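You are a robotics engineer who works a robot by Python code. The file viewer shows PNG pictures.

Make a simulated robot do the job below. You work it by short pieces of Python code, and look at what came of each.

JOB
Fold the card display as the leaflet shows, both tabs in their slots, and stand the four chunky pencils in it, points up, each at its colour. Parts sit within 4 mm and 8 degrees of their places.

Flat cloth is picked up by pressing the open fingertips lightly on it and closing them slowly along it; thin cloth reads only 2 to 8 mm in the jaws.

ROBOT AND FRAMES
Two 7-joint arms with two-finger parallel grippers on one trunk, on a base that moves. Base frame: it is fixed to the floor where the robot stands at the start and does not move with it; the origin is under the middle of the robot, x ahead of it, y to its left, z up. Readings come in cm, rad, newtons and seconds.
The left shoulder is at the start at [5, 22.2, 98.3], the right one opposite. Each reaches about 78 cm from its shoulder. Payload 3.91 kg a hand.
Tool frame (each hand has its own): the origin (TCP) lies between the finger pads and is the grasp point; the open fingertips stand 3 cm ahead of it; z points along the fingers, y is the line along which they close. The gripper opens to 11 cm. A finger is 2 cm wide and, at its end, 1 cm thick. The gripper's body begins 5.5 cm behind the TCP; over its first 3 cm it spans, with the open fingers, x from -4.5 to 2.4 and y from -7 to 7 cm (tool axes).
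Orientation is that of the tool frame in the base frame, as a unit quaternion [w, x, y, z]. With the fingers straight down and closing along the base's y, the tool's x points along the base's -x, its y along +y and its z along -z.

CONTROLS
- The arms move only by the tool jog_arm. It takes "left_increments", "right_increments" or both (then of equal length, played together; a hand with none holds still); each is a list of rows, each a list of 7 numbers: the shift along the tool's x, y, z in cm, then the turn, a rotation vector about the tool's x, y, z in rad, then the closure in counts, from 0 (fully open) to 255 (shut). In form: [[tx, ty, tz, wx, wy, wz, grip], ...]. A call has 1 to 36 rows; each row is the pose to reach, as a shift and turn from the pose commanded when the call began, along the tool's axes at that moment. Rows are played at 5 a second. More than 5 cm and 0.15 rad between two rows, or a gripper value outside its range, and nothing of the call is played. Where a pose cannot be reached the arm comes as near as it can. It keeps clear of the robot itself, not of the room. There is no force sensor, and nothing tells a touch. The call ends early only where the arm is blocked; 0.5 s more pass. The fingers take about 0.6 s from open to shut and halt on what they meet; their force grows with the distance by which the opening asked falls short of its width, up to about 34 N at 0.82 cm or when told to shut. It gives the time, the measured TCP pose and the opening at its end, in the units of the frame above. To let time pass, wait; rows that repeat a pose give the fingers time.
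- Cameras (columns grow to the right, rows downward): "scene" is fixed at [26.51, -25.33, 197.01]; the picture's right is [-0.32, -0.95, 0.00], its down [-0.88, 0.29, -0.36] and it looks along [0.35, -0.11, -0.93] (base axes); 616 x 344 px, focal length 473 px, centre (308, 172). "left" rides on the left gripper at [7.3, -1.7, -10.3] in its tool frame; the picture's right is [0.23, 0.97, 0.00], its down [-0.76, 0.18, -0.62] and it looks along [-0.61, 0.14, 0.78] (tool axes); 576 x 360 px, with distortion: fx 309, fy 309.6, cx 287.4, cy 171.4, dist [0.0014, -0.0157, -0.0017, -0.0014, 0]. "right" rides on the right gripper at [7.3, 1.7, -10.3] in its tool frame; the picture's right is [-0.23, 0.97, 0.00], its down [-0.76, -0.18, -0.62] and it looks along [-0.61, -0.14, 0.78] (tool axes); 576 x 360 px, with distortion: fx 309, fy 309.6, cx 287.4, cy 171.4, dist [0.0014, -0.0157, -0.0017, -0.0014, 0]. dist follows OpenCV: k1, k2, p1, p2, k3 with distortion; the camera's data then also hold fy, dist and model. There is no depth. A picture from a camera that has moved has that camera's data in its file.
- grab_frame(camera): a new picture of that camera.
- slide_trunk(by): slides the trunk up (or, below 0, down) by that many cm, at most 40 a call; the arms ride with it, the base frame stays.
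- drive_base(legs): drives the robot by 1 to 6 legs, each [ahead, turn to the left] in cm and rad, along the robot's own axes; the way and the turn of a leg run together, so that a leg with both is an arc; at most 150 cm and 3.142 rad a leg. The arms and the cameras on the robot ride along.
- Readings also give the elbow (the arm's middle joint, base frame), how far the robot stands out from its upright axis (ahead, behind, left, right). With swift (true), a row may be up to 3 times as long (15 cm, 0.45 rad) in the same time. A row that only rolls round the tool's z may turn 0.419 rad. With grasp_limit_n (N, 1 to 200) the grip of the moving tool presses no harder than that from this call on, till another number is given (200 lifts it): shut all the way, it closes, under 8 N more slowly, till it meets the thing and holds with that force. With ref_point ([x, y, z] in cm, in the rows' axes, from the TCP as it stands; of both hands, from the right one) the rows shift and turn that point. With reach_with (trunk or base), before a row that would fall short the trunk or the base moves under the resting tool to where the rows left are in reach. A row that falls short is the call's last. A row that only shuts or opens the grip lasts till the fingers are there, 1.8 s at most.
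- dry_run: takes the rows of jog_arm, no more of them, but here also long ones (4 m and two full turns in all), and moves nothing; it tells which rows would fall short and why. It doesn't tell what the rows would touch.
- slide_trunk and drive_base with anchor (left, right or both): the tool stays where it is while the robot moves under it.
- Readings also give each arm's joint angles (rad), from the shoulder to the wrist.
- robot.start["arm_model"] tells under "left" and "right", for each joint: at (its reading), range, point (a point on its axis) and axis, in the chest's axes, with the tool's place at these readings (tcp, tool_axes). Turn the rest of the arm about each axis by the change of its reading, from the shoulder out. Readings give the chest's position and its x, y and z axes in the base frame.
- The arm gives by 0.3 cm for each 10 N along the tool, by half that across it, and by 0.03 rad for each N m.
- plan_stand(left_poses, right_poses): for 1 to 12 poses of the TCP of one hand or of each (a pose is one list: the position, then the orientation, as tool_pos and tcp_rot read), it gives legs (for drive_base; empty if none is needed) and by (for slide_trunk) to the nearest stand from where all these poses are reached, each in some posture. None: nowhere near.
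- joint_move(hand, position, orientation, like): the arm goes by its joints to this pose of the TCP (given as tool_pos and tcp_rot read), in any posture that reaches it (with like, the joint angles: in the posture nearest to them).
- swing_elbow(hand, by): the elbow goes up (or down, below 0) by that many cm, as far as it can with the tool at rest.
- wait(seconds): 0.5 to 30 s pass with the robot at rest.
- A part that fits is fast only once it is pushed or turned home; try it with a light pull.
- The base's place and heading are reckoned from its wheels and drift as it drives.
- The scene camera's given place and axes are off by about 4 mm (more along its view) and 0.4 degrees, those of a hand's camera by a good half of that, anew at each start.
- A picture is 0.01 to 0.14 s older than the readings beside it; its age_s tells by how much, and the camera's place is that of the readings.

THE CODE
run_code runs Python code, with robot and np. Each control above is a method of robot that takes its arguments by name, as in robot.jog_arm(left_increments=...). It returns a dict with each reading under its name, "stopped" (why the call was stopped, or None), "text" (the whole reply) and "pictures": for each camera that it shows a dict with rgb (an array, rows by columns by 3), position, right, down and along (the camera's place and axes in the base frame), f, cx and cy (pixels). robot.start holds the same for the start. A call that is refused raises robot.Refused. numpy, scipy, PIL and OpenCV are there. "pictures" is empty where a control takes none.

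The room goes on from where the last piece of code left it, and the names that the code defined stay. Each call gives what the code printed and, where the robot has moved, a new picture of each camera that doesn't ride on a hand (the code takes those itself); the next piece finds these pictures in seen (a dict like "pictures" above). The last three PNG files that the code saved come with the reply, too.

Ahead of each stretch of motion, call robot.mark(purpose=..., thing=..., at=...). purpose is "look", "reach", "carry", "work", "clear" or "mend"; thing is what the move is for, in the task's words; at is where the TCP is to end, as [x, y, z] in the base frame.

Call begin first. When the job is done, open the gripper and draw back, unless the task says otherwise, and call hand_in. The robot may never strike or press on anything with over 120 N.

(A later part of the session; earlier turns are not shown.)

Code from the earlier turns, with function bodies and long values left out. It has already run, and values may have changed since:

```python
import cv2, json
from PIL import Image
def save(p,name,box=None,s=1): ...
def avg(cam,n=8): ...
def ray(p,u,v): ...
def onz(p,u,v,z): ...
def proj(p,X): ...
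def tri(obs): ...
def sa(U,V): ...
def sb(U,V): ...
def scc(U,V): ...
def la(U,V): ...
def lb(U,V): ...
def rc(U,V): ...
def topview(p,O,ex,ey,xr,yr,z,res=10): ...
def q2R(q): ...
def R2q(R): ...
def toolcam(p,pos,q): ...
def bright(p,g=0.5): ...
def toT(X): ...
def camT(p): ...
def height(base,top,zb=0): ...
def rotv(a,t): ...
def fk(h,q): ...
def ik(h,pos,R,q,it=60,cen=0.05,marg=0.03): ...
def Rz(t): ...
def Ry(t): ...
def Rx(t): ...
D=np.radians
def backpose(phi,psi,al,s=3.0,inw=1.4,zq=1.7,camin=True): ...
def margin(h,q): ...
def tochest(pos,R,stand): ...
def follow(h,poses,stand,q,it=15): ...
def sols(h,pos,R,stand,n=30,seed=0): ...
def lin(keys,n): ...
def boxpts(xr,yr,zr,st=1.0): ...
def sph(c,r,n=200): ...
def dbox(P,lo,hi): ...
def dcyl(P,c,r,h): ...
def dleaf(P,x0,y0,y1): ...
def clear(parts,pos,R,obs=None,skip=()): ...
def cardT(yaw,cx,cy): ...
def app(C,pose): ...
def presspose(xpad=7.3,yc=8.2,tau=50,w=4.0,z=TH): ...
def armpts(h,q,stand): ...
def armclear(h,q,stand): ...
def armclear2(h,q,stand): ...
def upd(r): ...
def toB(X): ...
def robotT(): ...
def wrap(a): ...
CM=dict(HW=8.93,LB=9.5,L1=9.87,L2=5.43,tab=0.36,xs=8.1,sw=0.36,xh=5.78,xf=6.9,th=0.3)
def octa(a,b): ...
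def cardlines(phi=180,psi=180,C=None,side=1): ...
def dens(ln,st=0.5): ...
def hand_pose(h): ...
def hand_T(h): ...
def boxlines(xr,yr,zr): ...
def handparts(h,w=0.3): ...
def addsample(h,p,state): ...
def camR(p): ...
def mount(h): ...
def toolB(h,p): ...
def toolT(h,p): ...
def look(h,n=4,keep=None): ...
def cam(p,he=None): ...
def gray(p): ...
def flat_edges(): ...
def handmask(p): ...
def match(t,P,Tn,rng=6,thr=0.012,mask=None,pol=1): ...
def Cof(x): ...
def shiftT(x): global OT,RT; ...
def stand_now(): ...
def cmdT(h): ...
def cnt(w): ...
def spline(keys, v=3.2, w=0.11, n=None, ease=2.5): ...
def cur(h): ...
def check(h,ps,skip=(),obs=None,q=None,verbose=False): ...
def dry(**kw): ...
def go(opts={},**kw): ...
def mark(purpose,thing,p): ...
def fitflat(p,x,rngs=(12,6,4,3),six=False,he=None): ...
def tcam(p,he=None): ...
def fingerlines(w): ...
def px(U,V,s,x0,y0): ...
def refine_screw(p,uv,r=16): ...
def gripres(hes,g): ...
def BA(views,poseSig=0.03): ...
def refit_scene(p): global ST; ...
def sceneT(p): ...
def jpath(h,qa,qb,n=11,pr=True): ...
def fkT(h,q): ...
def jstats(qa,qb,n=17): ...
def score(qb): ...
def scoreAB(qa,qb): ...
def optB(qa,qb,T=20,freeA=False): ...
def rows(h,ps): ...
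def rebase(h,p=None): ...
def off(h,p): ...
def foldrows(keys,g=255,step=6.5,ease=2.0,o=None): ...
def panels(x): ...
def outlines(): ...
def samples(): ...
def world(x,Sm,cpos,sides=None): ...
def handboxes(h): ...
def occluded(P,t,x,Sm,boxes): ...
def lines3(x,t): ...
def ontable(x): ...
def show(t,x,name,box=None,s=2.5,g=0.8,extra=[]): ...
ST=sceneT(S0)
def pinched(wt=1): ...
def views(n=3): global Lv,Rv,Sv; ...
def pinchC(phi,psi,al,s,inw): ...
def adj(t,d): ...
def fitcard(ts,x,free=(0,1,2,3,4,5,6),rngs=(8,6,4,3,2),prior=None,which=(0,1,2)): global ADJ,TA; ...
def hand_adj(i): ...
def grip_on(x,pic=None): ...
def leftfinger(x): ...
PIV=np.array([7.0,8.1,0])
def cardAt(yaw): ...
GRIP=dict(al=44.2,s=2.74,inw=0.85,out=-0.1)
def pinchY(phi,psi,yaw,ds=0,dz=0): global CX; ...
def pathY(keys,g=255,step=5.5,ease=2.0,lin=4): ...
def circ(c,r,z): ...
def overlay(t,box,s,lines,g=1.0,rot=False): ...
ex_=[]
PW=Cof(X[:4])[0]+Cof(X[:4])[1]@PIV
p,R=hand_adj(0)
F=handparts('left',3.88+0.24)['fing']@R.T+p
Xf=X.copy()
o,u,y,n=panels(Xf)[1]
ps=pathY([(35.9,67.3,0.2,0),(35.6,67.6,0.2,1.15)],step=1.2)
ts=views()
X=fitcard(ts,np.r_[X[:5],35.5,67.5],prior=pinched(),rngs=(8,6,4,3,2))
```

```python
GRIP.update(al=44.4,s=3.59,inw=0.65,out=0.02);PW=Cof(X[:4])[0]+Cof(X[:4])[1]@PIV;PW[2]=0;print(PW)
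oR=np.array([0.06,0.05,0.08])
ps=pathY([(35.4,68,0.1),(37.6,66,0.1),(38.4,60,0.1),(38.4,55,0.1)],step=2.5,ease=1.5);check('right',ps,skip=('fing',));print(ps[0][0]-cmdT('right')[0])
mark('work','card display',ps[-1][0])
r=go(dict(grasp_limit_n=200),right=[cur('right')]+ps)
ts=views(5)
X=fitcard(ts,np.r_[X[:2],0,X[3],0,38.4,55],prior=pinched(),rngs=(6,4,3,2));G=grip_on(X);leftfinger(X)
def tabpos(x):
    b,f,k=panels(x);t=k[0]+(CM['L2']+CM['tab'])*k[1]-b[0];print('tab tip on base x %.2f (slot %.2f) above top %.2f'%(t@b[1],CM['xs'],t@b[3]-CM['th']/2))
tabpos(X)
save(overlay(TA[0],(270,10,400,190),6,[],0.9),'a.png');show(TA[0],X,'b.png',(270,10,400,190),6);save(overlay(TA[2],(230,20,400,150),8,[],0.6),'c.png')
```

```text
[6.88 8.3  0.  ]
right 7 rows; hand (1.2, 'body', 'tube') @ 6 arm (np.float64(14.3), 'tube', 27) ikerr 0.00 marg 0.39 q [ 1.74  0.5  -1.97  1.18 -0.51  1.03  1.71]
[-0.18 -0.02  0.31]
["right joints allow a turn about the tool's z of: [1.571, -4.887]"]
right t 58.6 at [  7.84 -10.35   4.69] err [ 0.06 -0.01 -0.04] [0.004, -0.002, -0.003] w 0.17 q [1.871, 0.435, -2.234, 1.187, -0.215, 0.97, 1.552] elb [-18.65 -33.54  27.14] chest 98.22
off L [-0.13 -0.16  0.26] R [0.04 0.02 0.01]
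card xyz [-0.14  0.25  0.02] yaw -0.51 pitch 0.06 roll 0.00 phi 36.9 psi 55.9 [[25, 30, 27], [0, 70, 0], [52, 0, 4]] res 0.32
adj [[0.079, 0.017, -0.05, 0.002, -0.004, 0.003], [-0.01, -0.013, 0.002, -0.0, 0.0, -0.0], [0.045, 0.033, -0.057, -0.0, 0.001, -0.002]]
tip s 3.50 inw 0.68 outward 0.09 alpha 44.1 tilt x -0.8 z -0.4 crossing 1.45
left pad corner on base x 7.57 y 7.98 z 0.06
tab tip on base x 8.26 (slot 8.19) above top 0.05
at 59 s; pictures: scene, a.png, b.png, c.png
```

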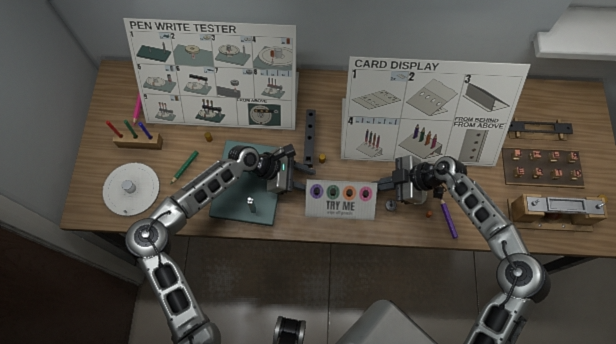

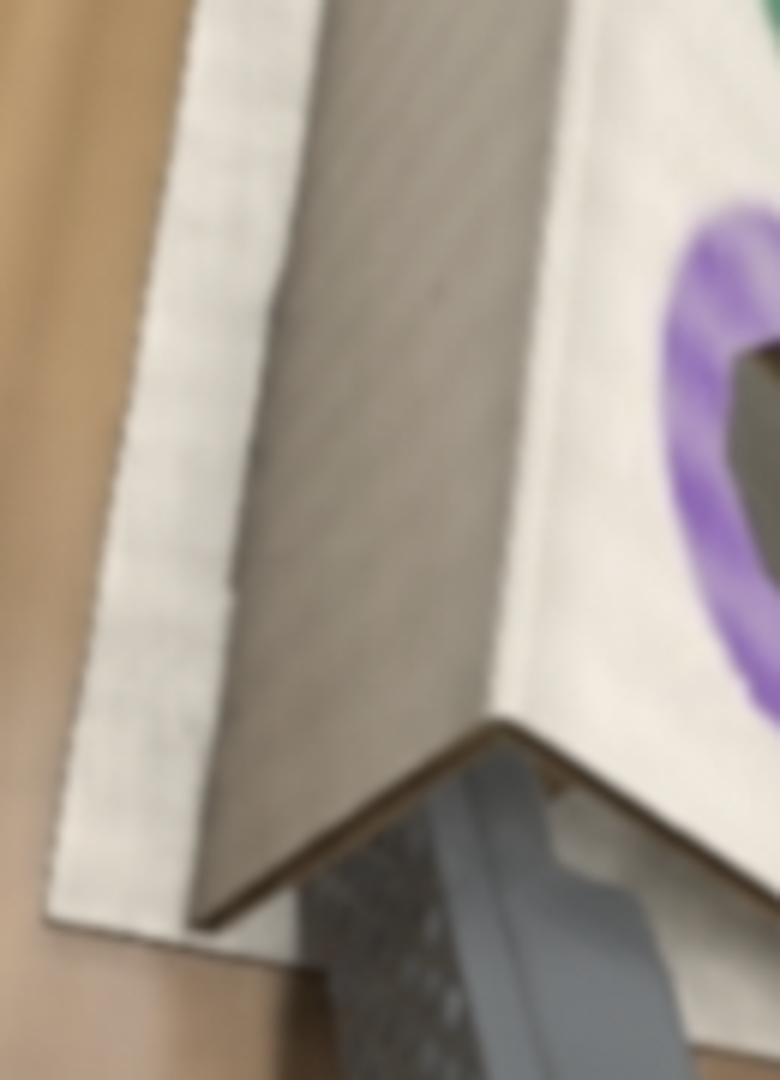

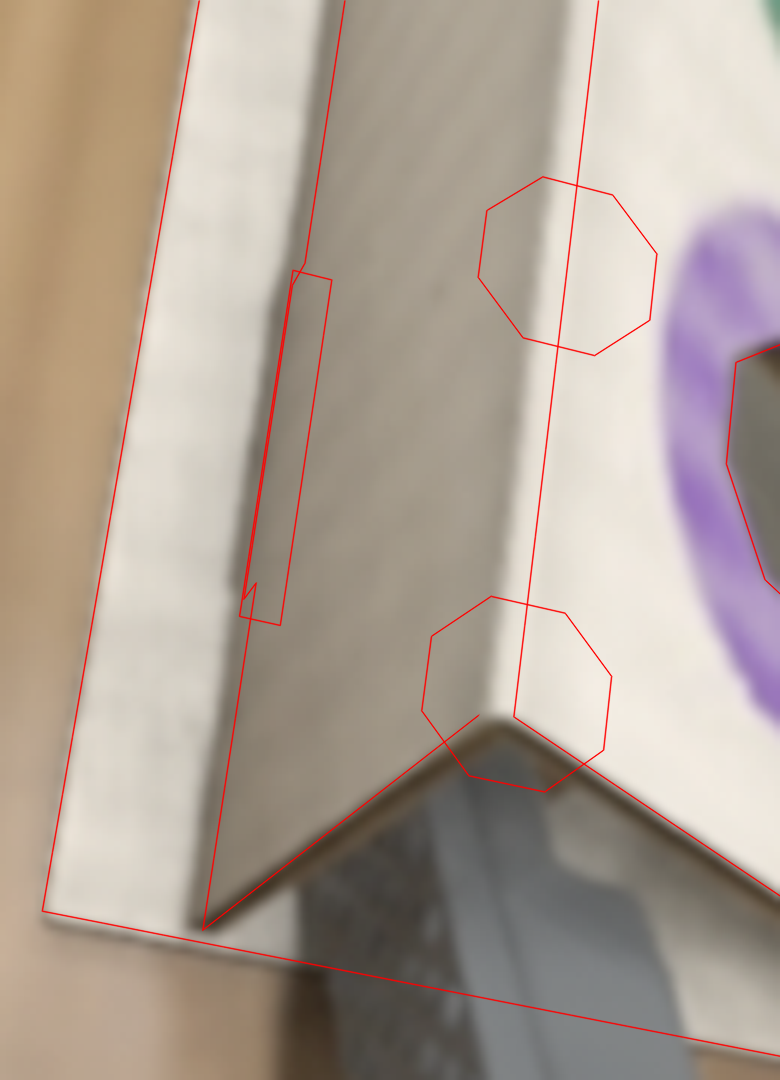

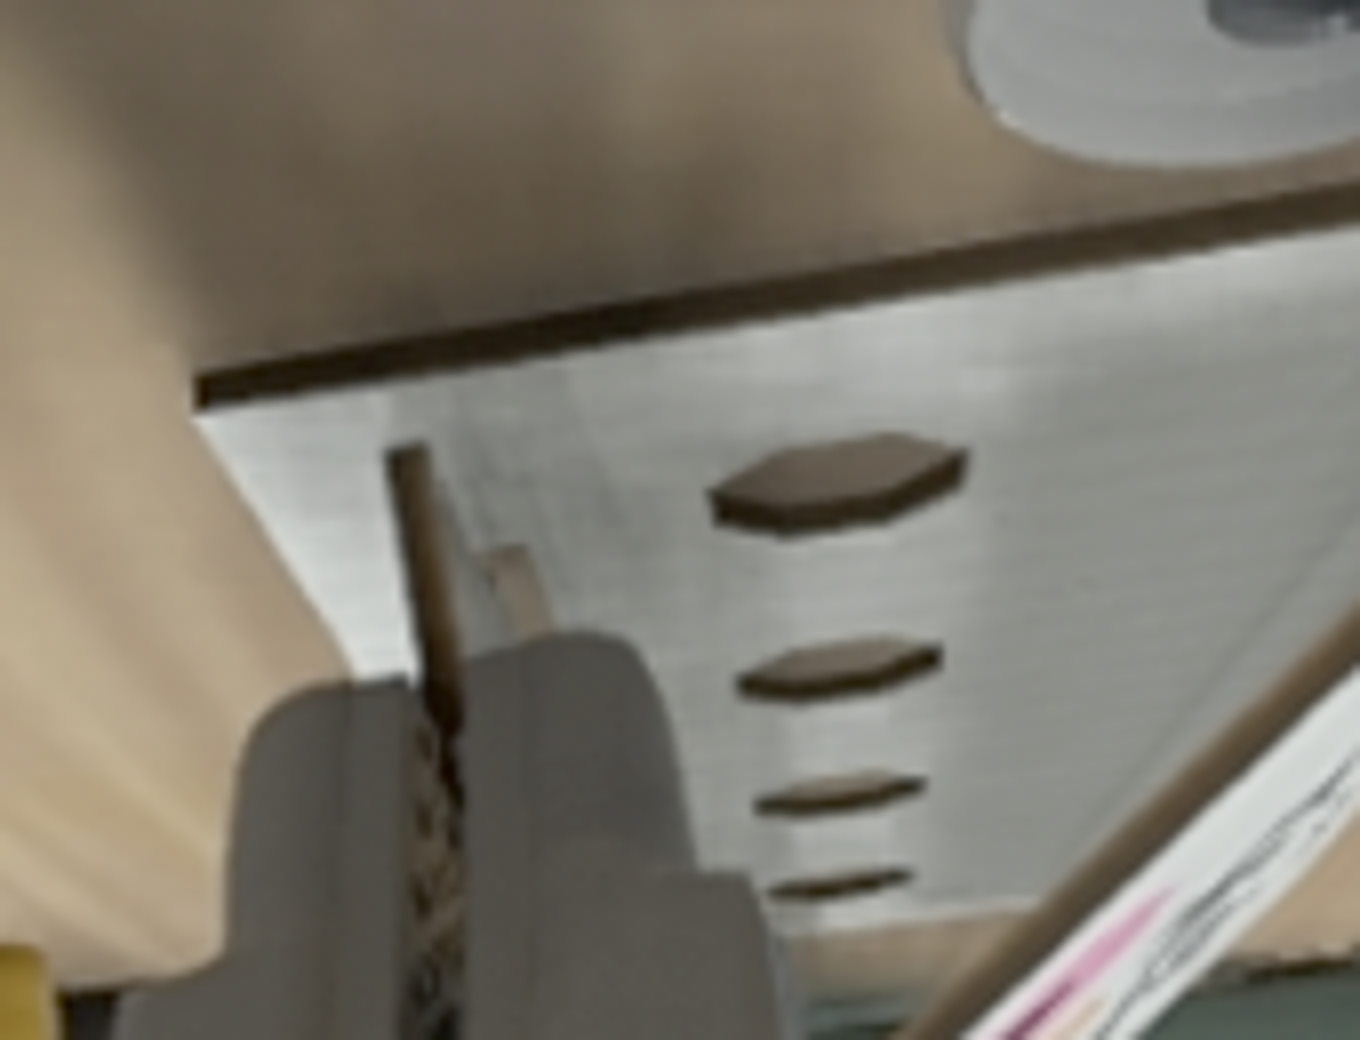

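```python
def oncard(t,uv,x,axis,val):
    o,u,y,n=panels(x)[0];o=o-n*CM['th']/2;A=np.stack([u,y,n],1);c,d=ray(t,*uv);c=(c-o)@A;d=d@A
    return c+d*(val-c[axis])/d[axis]
def rp(U,V): return px(U,V,8,230,20)
print('R base corner top',oncard(TA[2],rp(195,411),X,1,-9),'bottom',oncard(TA[2],rp(194,374),X,1,-9))
print('R panel corner outer',oncard(TA[2],rp(385,451),X,1,-9),'inner',oncard(TA[2],rp(428,442),X,1,-9))
print('R slot corners',oncard(TA[2],rp(479,553),X,2,.2),oncard(TA[2],rp(524,545),X,2,.2),oncard(TA[2],rp(555,632),X,2,.2))
def lp(U,V): return px(U,V,6,270,10)
print('L base corner',oncard(TA[0],lp(46,918),X,2,.2),'edge',oncard(TA[0],lp(195,5),X,2,.2))
print('L panel corner',oncard(TA[0],lp(190,926),X,2,.55),'tab',oncard(TA[0],lp(229,588),X,2,.25),oncard(TA[0],lp(271,305),X,2,.25))
im=overlay(TA[2],(265,60,315,115),20,[],0.8).astype(float);im=np.clip((im-60)*2,0,255).astype(np.uint8);save(im,'a.png')
show(TA[2],X,'b.png',(240,50,360,130),11)
```

```text
R base corner top [ 9.6  -9.    0.16] bottom [ 9.58 -9.   -0.06]
R panel corner outer [ 8.5  -9.    0.59] inner [ 8.24 -9.    0.58]
R slot corners [ 8.33 -6.14  0.2 ] [ 8.01 -6.16  0.2 ] [ 8.01 -4.25  0.2 ]
L base corner [9.56 9.05 0.2 ] edge [9.63 0.44 0.2 ]
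L panel corner [8.44 8.97 0.55] tab [8.51 5.93 0.25] [8.53 3.24 0.25]
at 59 s; pictures: a.png, b.png
```

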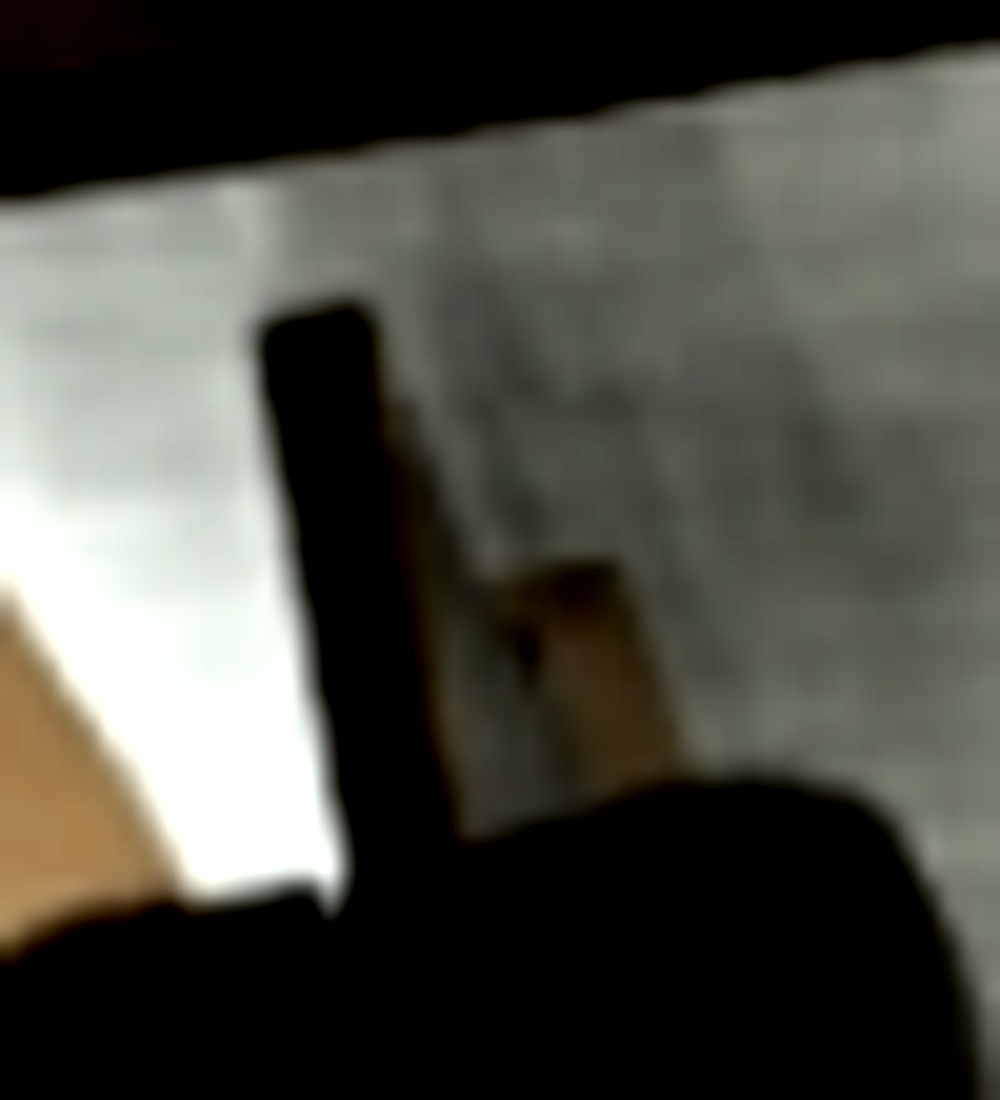

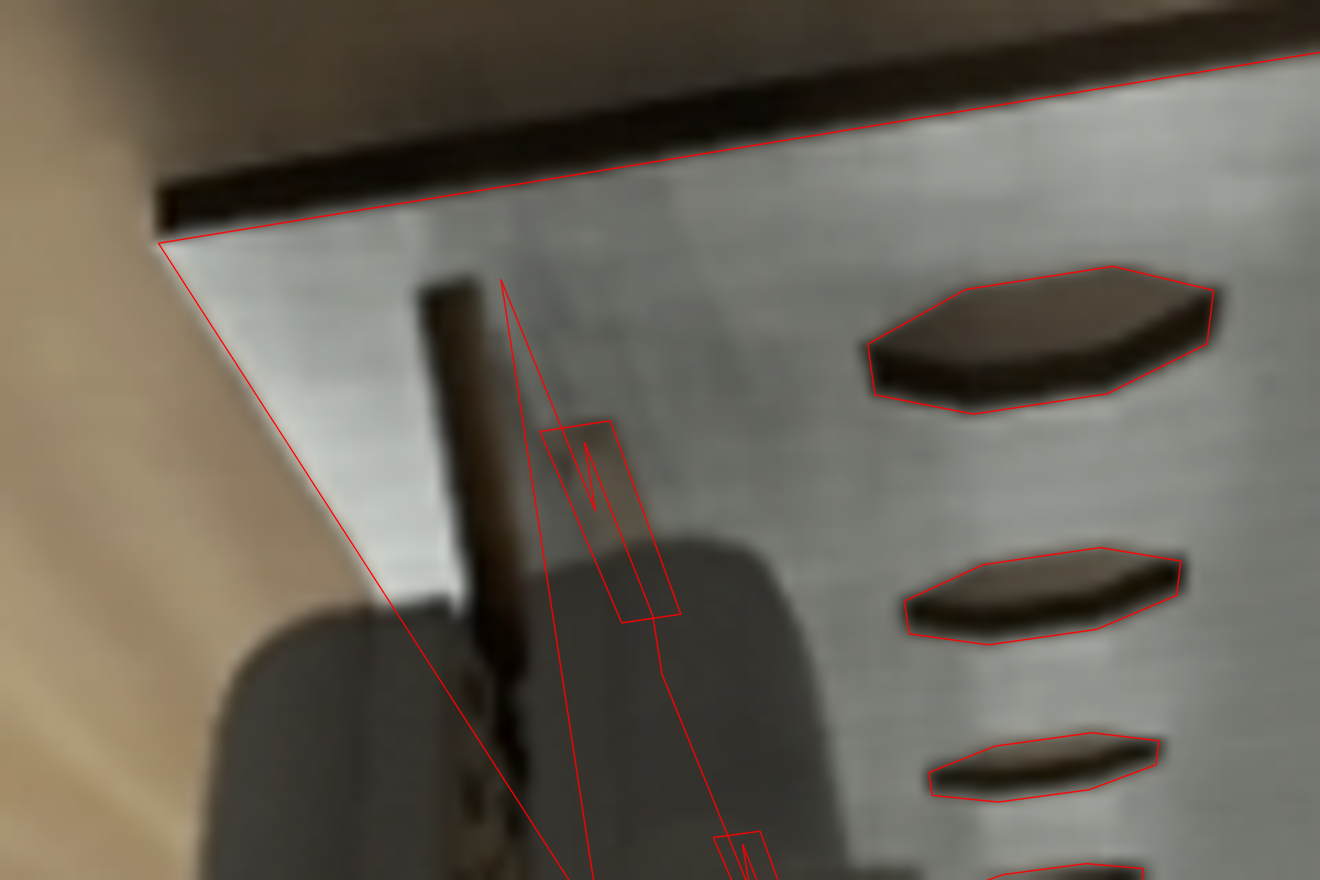

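```python
def rotabout(pose,pt,ax,ang):
    Q=rotv(ax,ang);return pt+Q@(pose[0]-pt),Q@pose[1]
def bend(pose,x,dphi,dpsi):
    b,f,k=panels(x);y=b[2]
    return rotabout(rotabout(pose,k[0],y,-D(dpsi)),b[0],y,-D(dphi))
P0=cmdT('right');X0=X.copy()
seq=[(-0.6,-0.8),(-1.3,-1.3),(-1.6,-1.7),(-1.7,-2.1),(-1.8,-2.5),(-1.9,-2.8)]
ps=[(*bend(P0,X0,*a),255) for a in seq];print([p[0]-P0[0] for p in ps])
mark('work','card display',ps[-1][0])
r=go(right=ps)
ts=views(5)
X=fitcard(ts,X+[0,0,0,0,0,-1.3,-2,0],prior=pinched(0.3),rngs=(5,4,3,2));tabpos(X)
save(overlay(TA[0],(270,10,400,190),6,[],0.9),'a.png');save(overlay(TA[2],(230,20,400,150),8,[],0.6),'c.png')
```

```text
[array([ 0.03, -0.  , -0.08]), array([ 0.07, -0.  , -0.18]), array([ 0.09, -0.  , -0.22]), array([ 0.08, -0.  , -0.24]), array([ 0.08, -0.  , -0.25]), array([ 0.08, -0.  , -0.27])]
["right joints allow a turn about the tool's z of: [1.571, -4.887]"]
right t 59.9 at [  7.89 -10.35   4.57] err [ 0.02 -0.01  0.1 ] [0.003, -0.007, 0.0] w 0.17 q [1.834, 0.407, -2.201, 1.105, -0.236, 1.065, 1.611] elb [-18.11 -33.18  26.36] chest 98.24
off L [-0.12 -0.17  0.28] R [-0.03 -0.02  0.09]
card xyz [-0.17  0.23  0.11] yaw -0.30 pitch 0.66 roll 0.00 phi 35.7 psi 53.3 [[32, 30, 23], [0, 70, 0], [50, 29, 2]] res 0.36
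adj [[0.016, 0.008, -0.025, 0.004, -0.004, 0.003], [-0.026, -0.006, -0.002, -0.0, 0.0, -0.0], [0.085, 0.017, -0.013, 0.001, 0.002, -0.004]]
tab tip on base x 8.00 (slot 8.19) above top -0.12
at 60 s; pictures: scene, a.png, c.png
```

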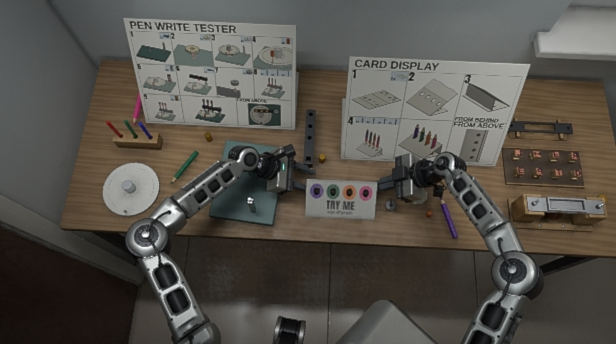

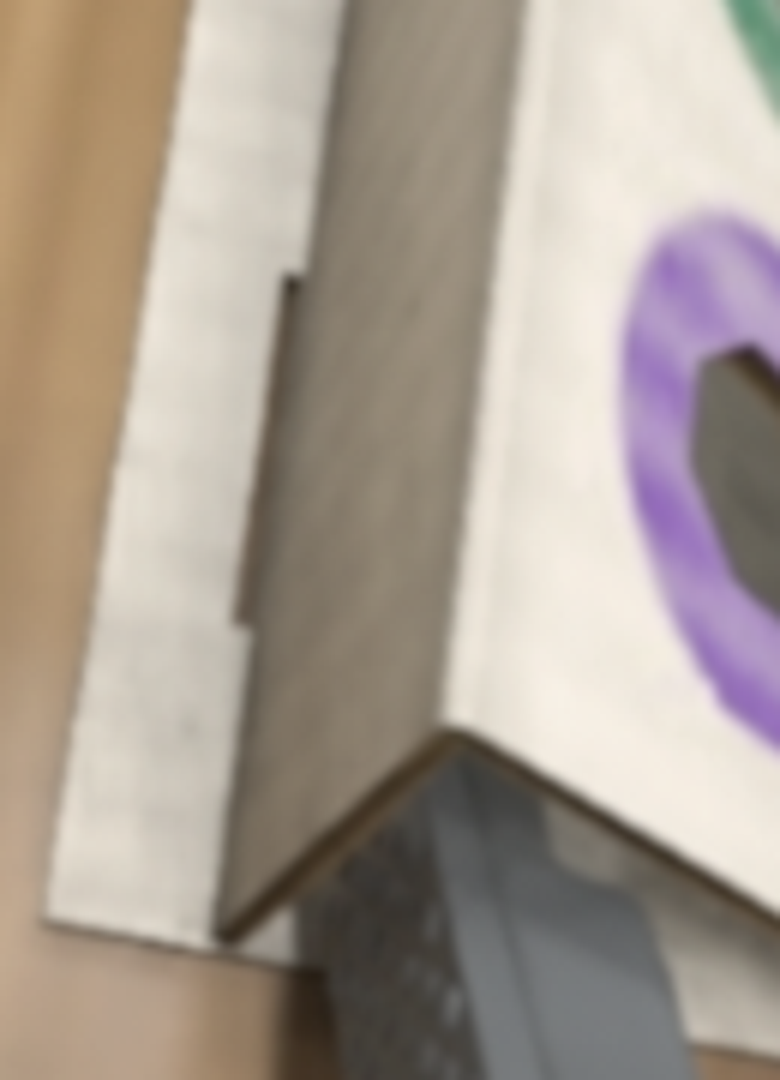

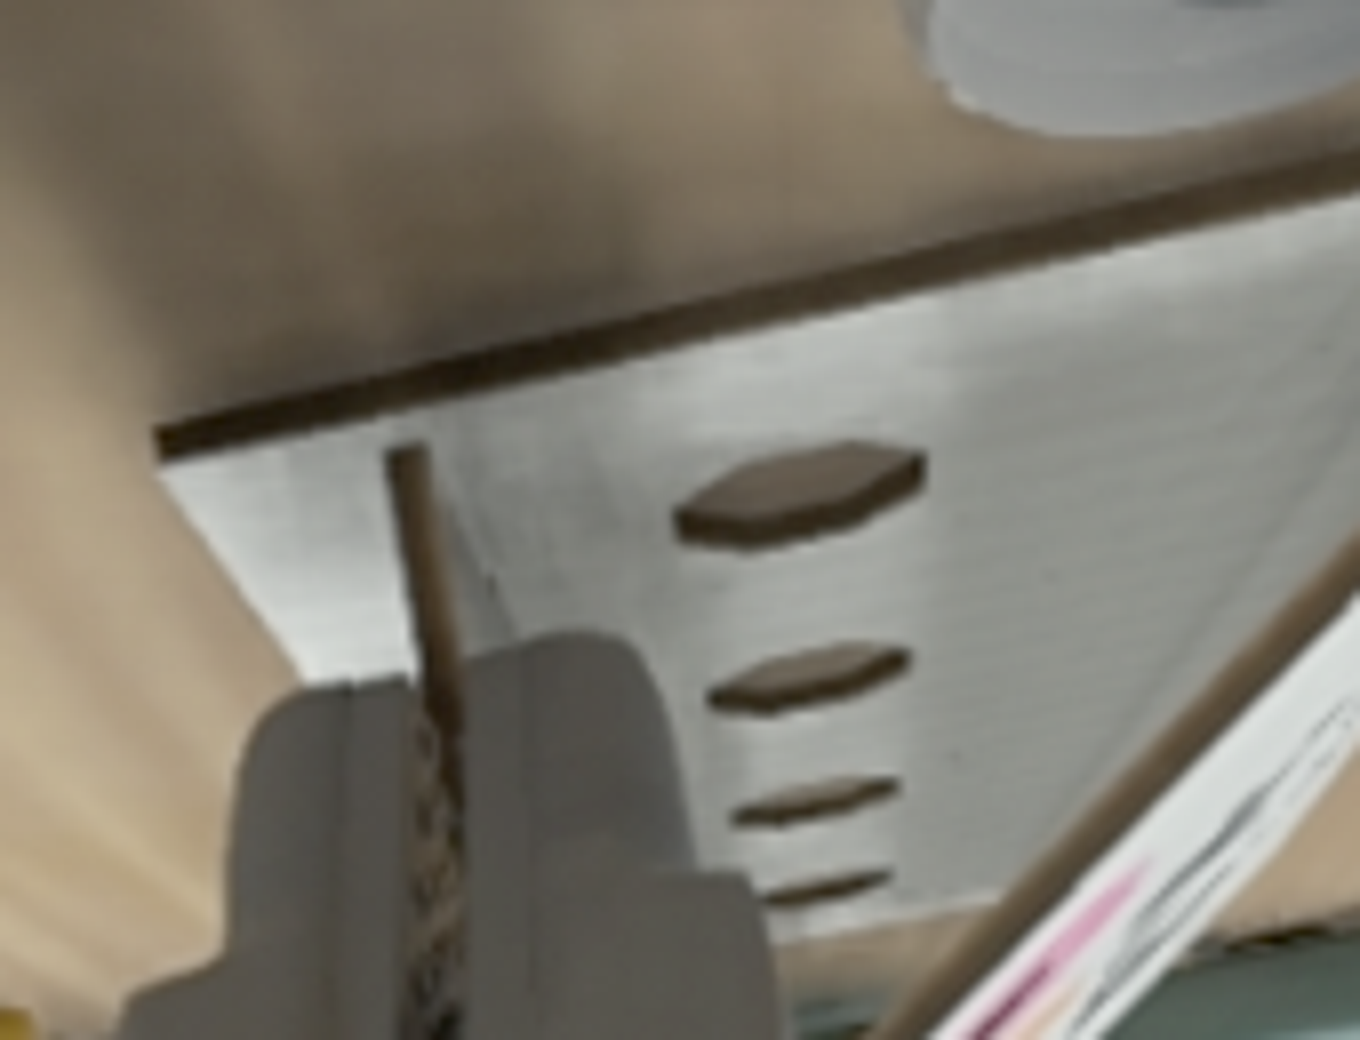

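```python
P1=bend(P0,X0,-1.9,-2.3)
ps=[(P1[0]+[0,0,-d],P1[1],255) for d in(0.1,0.25,0.4,0.5,0.55)]
mark('work','card display',ps[-1][0])
r=go(right=ps)
ts=views(5)
X=fitcard(ts,X,prior=pinched(0.3),rngs=(5,4,3,2));tabpos(X);grip_on(X)
save(overlay(TA[0],(270,10,400,190),6,[],0.9),'a.png');save(overlay(TA[2],(230,20,400,150),8,[],0.6),'c.png');save(overlay(TA[2],None,2,[],0.6),'b.png')
```

```text
["right joints allow a turn about the tool's z of: [1.571, -4.887]"]
right t 61.0 at [  7.9  -10.33   4.47] err [0.02 0.02 0.55] [0.005, 0.001, -0.0] w 0.17 q [1.827, 0.408, -2.199, 1.101, -0.234, 1.065, 1.604] elb [-17.92 -33.33  26.63] chest 98.24
off L [-0.15 -0.18  0.26] R [ 0.09 -0.06  0.54]
card xyz [-0.14  0.2  -0.01] yaw -0.23 pitch -0.08 roll 0.00 phi 35.1 psi 53.2 [[33, 29, 22], [0, 70, 0], [46, 28, 2]] res 0.36
adj [[0.03, 0.028, -0.036, 0.001, -0.004, 0.003], [-0.011, -0.018, 0.007, -0.0, 0.0, -0.0], [0.009, 0.046, 0.022, -0.003, 0.002, -0.003]]
tab tip on base x 7.99 (slot 8.19) above top -0.21
tip s 3.49 inw 0.62 outward 0.09 alpha 44.2 tilt x -0.6 z -0.4 crossing 1.49
at 61 s; pictures: scene, a.png, c.png, b.png
```

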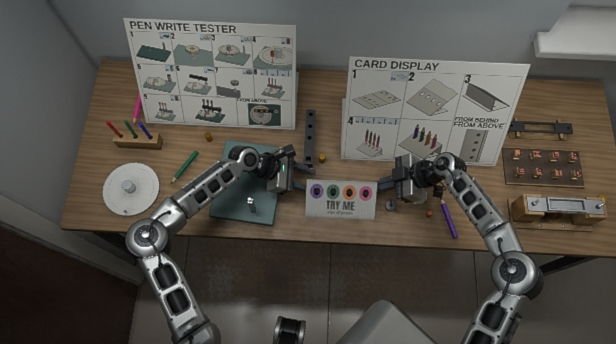

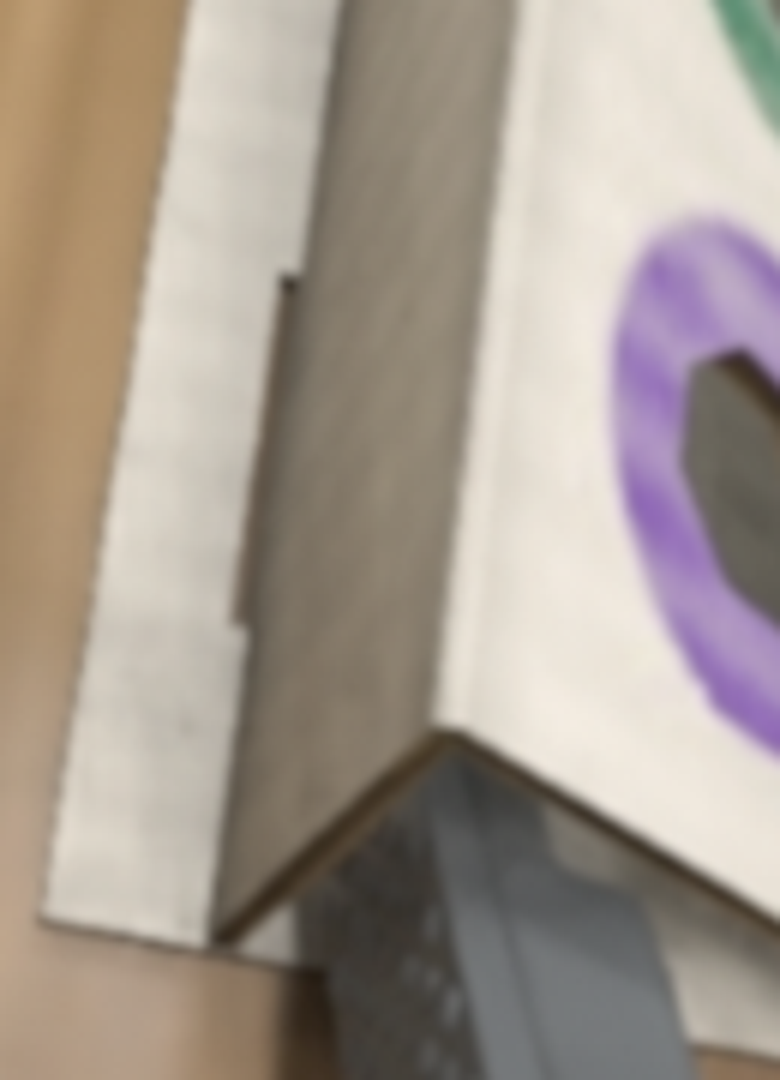

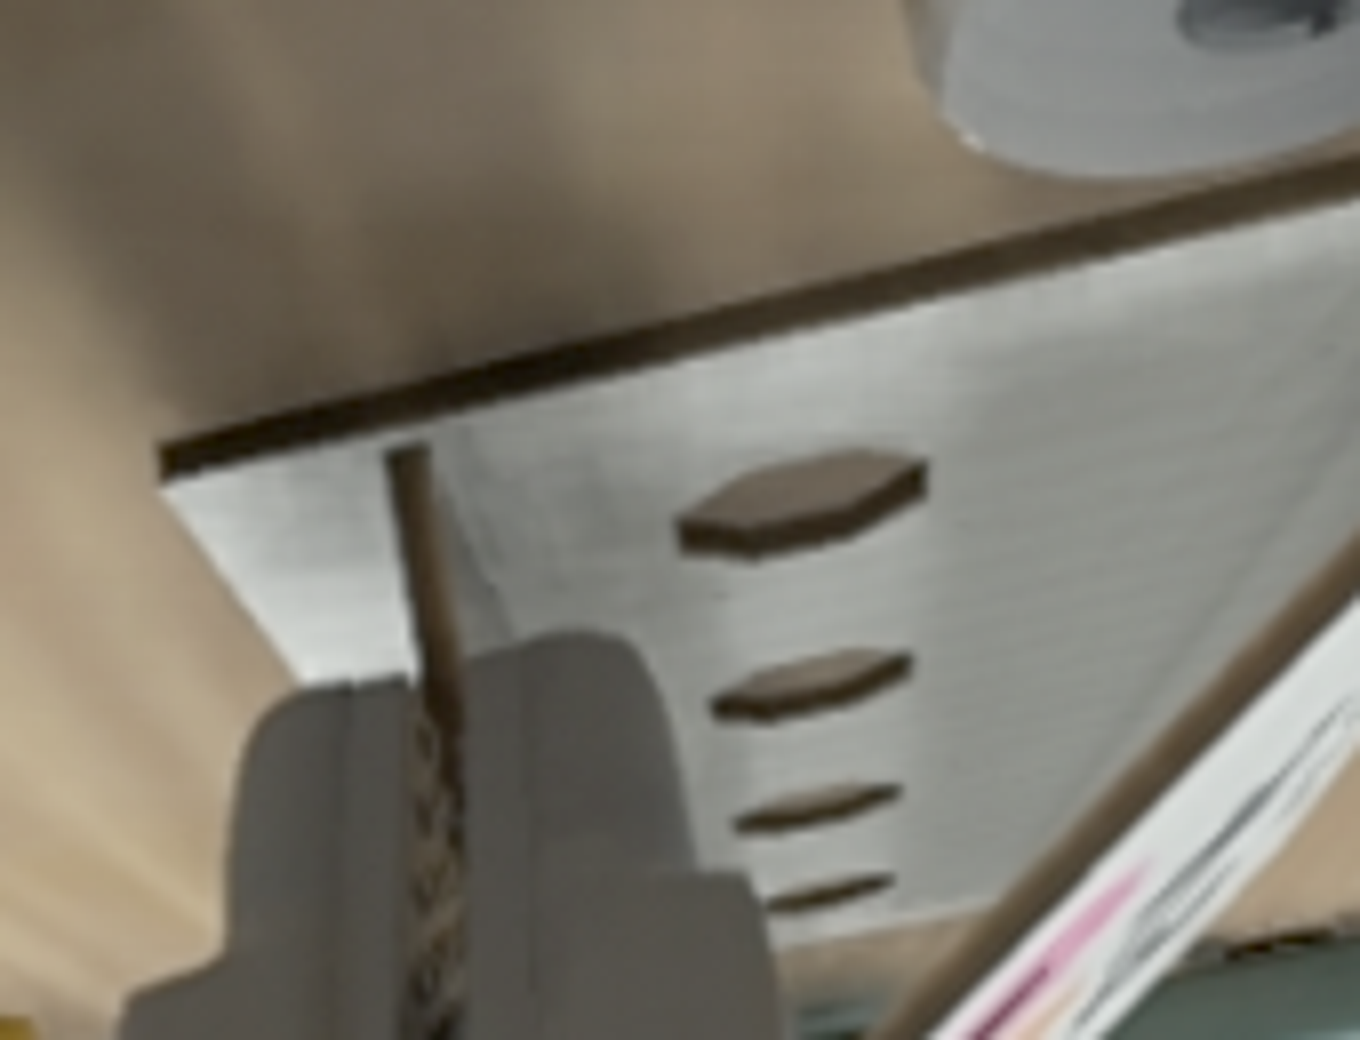

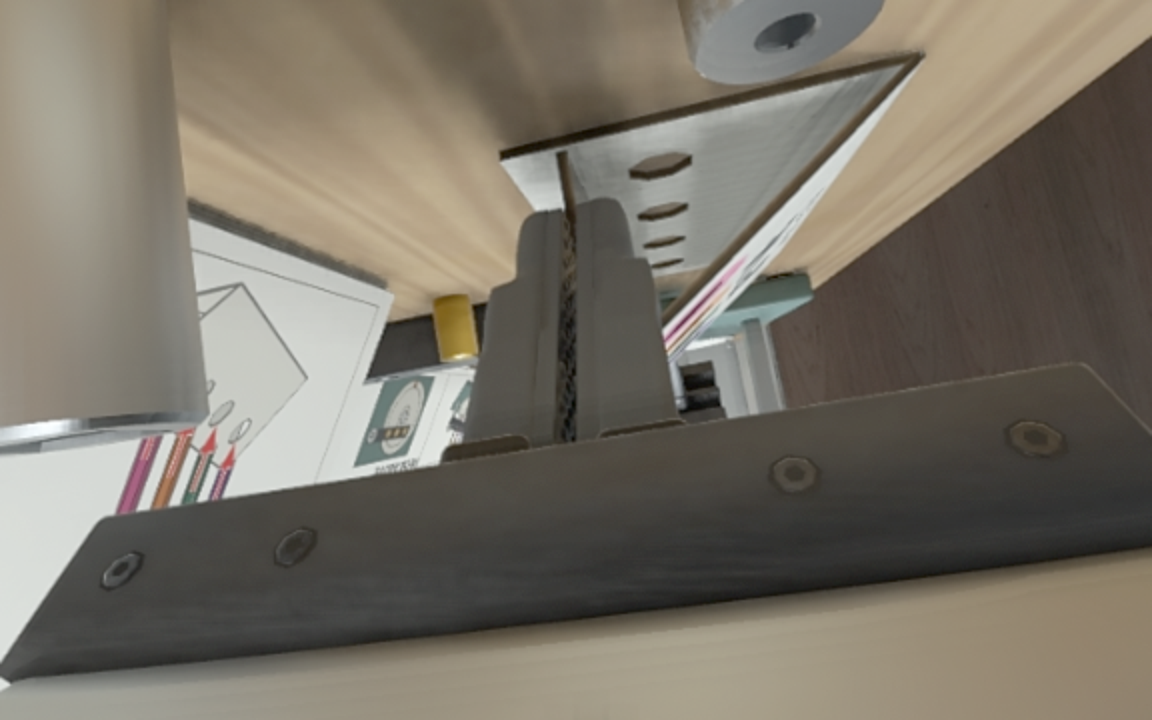

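```python
P2=cmdT('right');Rprev=TA[2]
ps=[(P2[0]+[0,0,d],P2[1],255) for d in(0.25,0.5,0.65,0.75)]
mark('work','card display',ps[-1][0])
r=go(right=ps)
ts=views(5)
save(np.concatenate([overlay(Rprev,(240,55,320,115),10,[],0.6),overlay(ts[2],(240,55,320,115),10,[],0.6)],1),'a.png')
save(overlay(ts[0],(270,10,400,190),6,[],0.9),'b.png');save(overlay(ts[2],(200,0,500,200),4.5,[],0.6),'c.png')
```

```text
["right joints allow a turn about the tool's z of: [1.571, -4.887]"]
right t 62.1 at [  8.09 -10.26   4.76] err [0.21 0.08 0.09] [-0.006, 0.003, 0.0] w 0.17 q [1.84, 0.403, -2.203, 1.105, -0.243, 1.065, 1.62] elb [-17.66 -33.19  26.34] chest 98.23
off L [-0.13 -0.17  0.26] R [0.03 0.12 0.04]
at 62 s; pictures: scene, a.png, b.png, c.png
```

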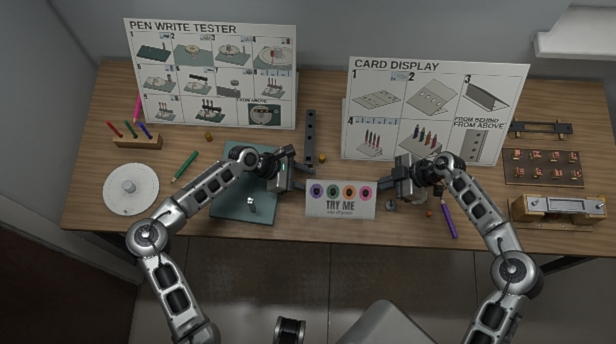

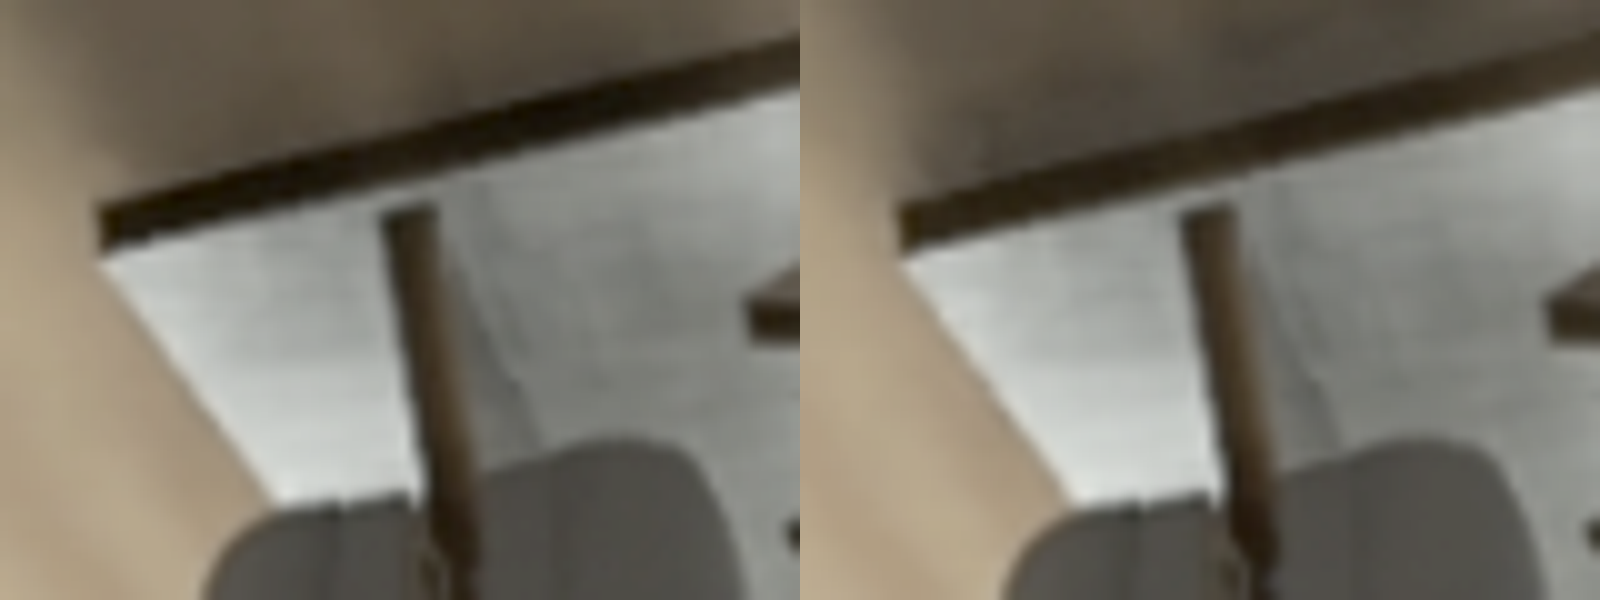

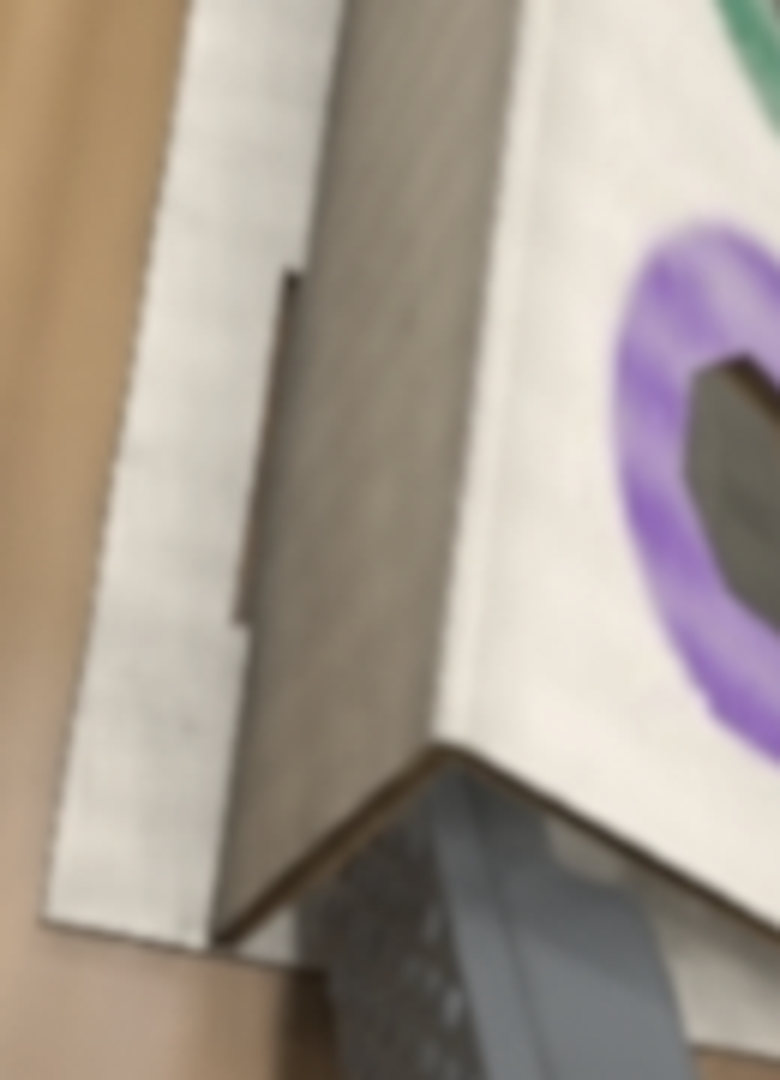

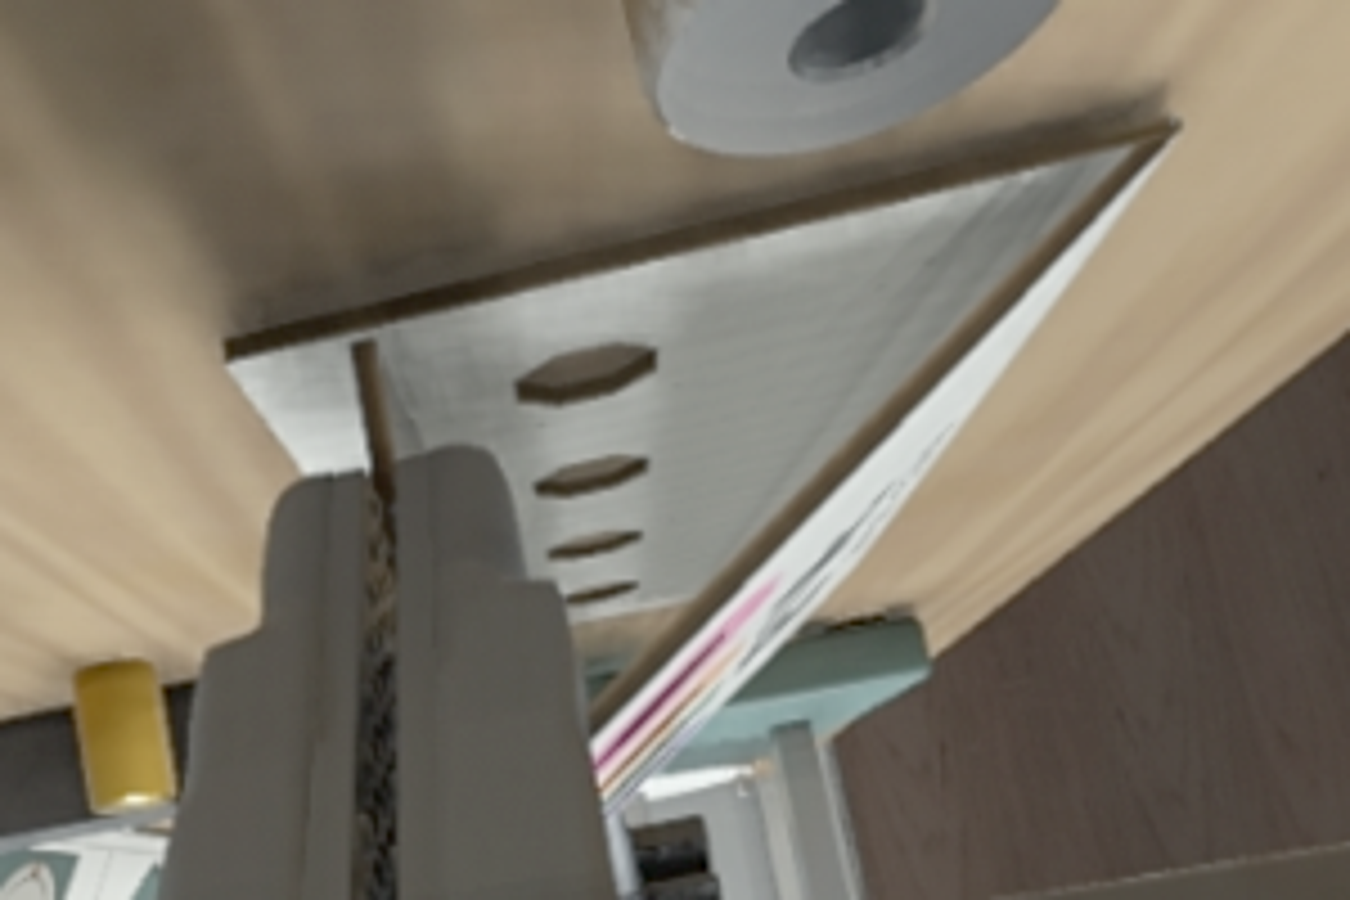

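```python
P3=(P2[0]+[0,0,0.45],P2[1]);g=round(cnt(0.8))
mark('clear','card display',P3[0])
r=go(right=[(P3[0]+[0,0,.15],P3[1],255),(*P3,255),(*P3,g)])
ts=views(5)
save(np.concatenate([overlay(Rprev,(240,55,320,115),10,[],0.6),overlay(ts[2],(240,55,320,115),10,[],0.6)],1),'a.png')
save(overlay(ts[0],(270,10,400,190),6,[],0.9),'b.png')
X=fitcard(ts,X,prior=ontable,rngs=(5,4,3,2));tabpos(X)
```

```text
["right joints allow a turn about the tool's z of: [1.571, -4.887]"]
right t 63.0 at [  7.94 -10.19   4.39] err [0.07 0.15 0.02] [-0.0, 0.001, 0.0] w 0.73 q [1.831, 0.405, -2.199, 1.107, -0.239, 1.059, 1.611] elb [-18.16 -33.41  26.23] chest 98.24
off L [-0.11 -0.16  0.25] R [0.04 0.13 0.04]
card xyz [-0.14  0.2   0.  ] yaw -0.16 pitch 0.02 roll 0.00 phi 35.2 psi 53.4 [[32, 29, 22], [0, 70, 0], [38, 22, 3]] res 0.35
adj [[0.021, 0.031, -0.015, 0.001, -0.003, 0.005], [-0.005, -0.015, 0.009, -0.0, 0.0, -0.0], [0.0, 0.029, 0.009, 0.001, 0.002, -0.004]]
tab tip on base x 8.01 (slot 8.19) above top -0.19
at 63 s; pictures: scene, a.png, b.png
```

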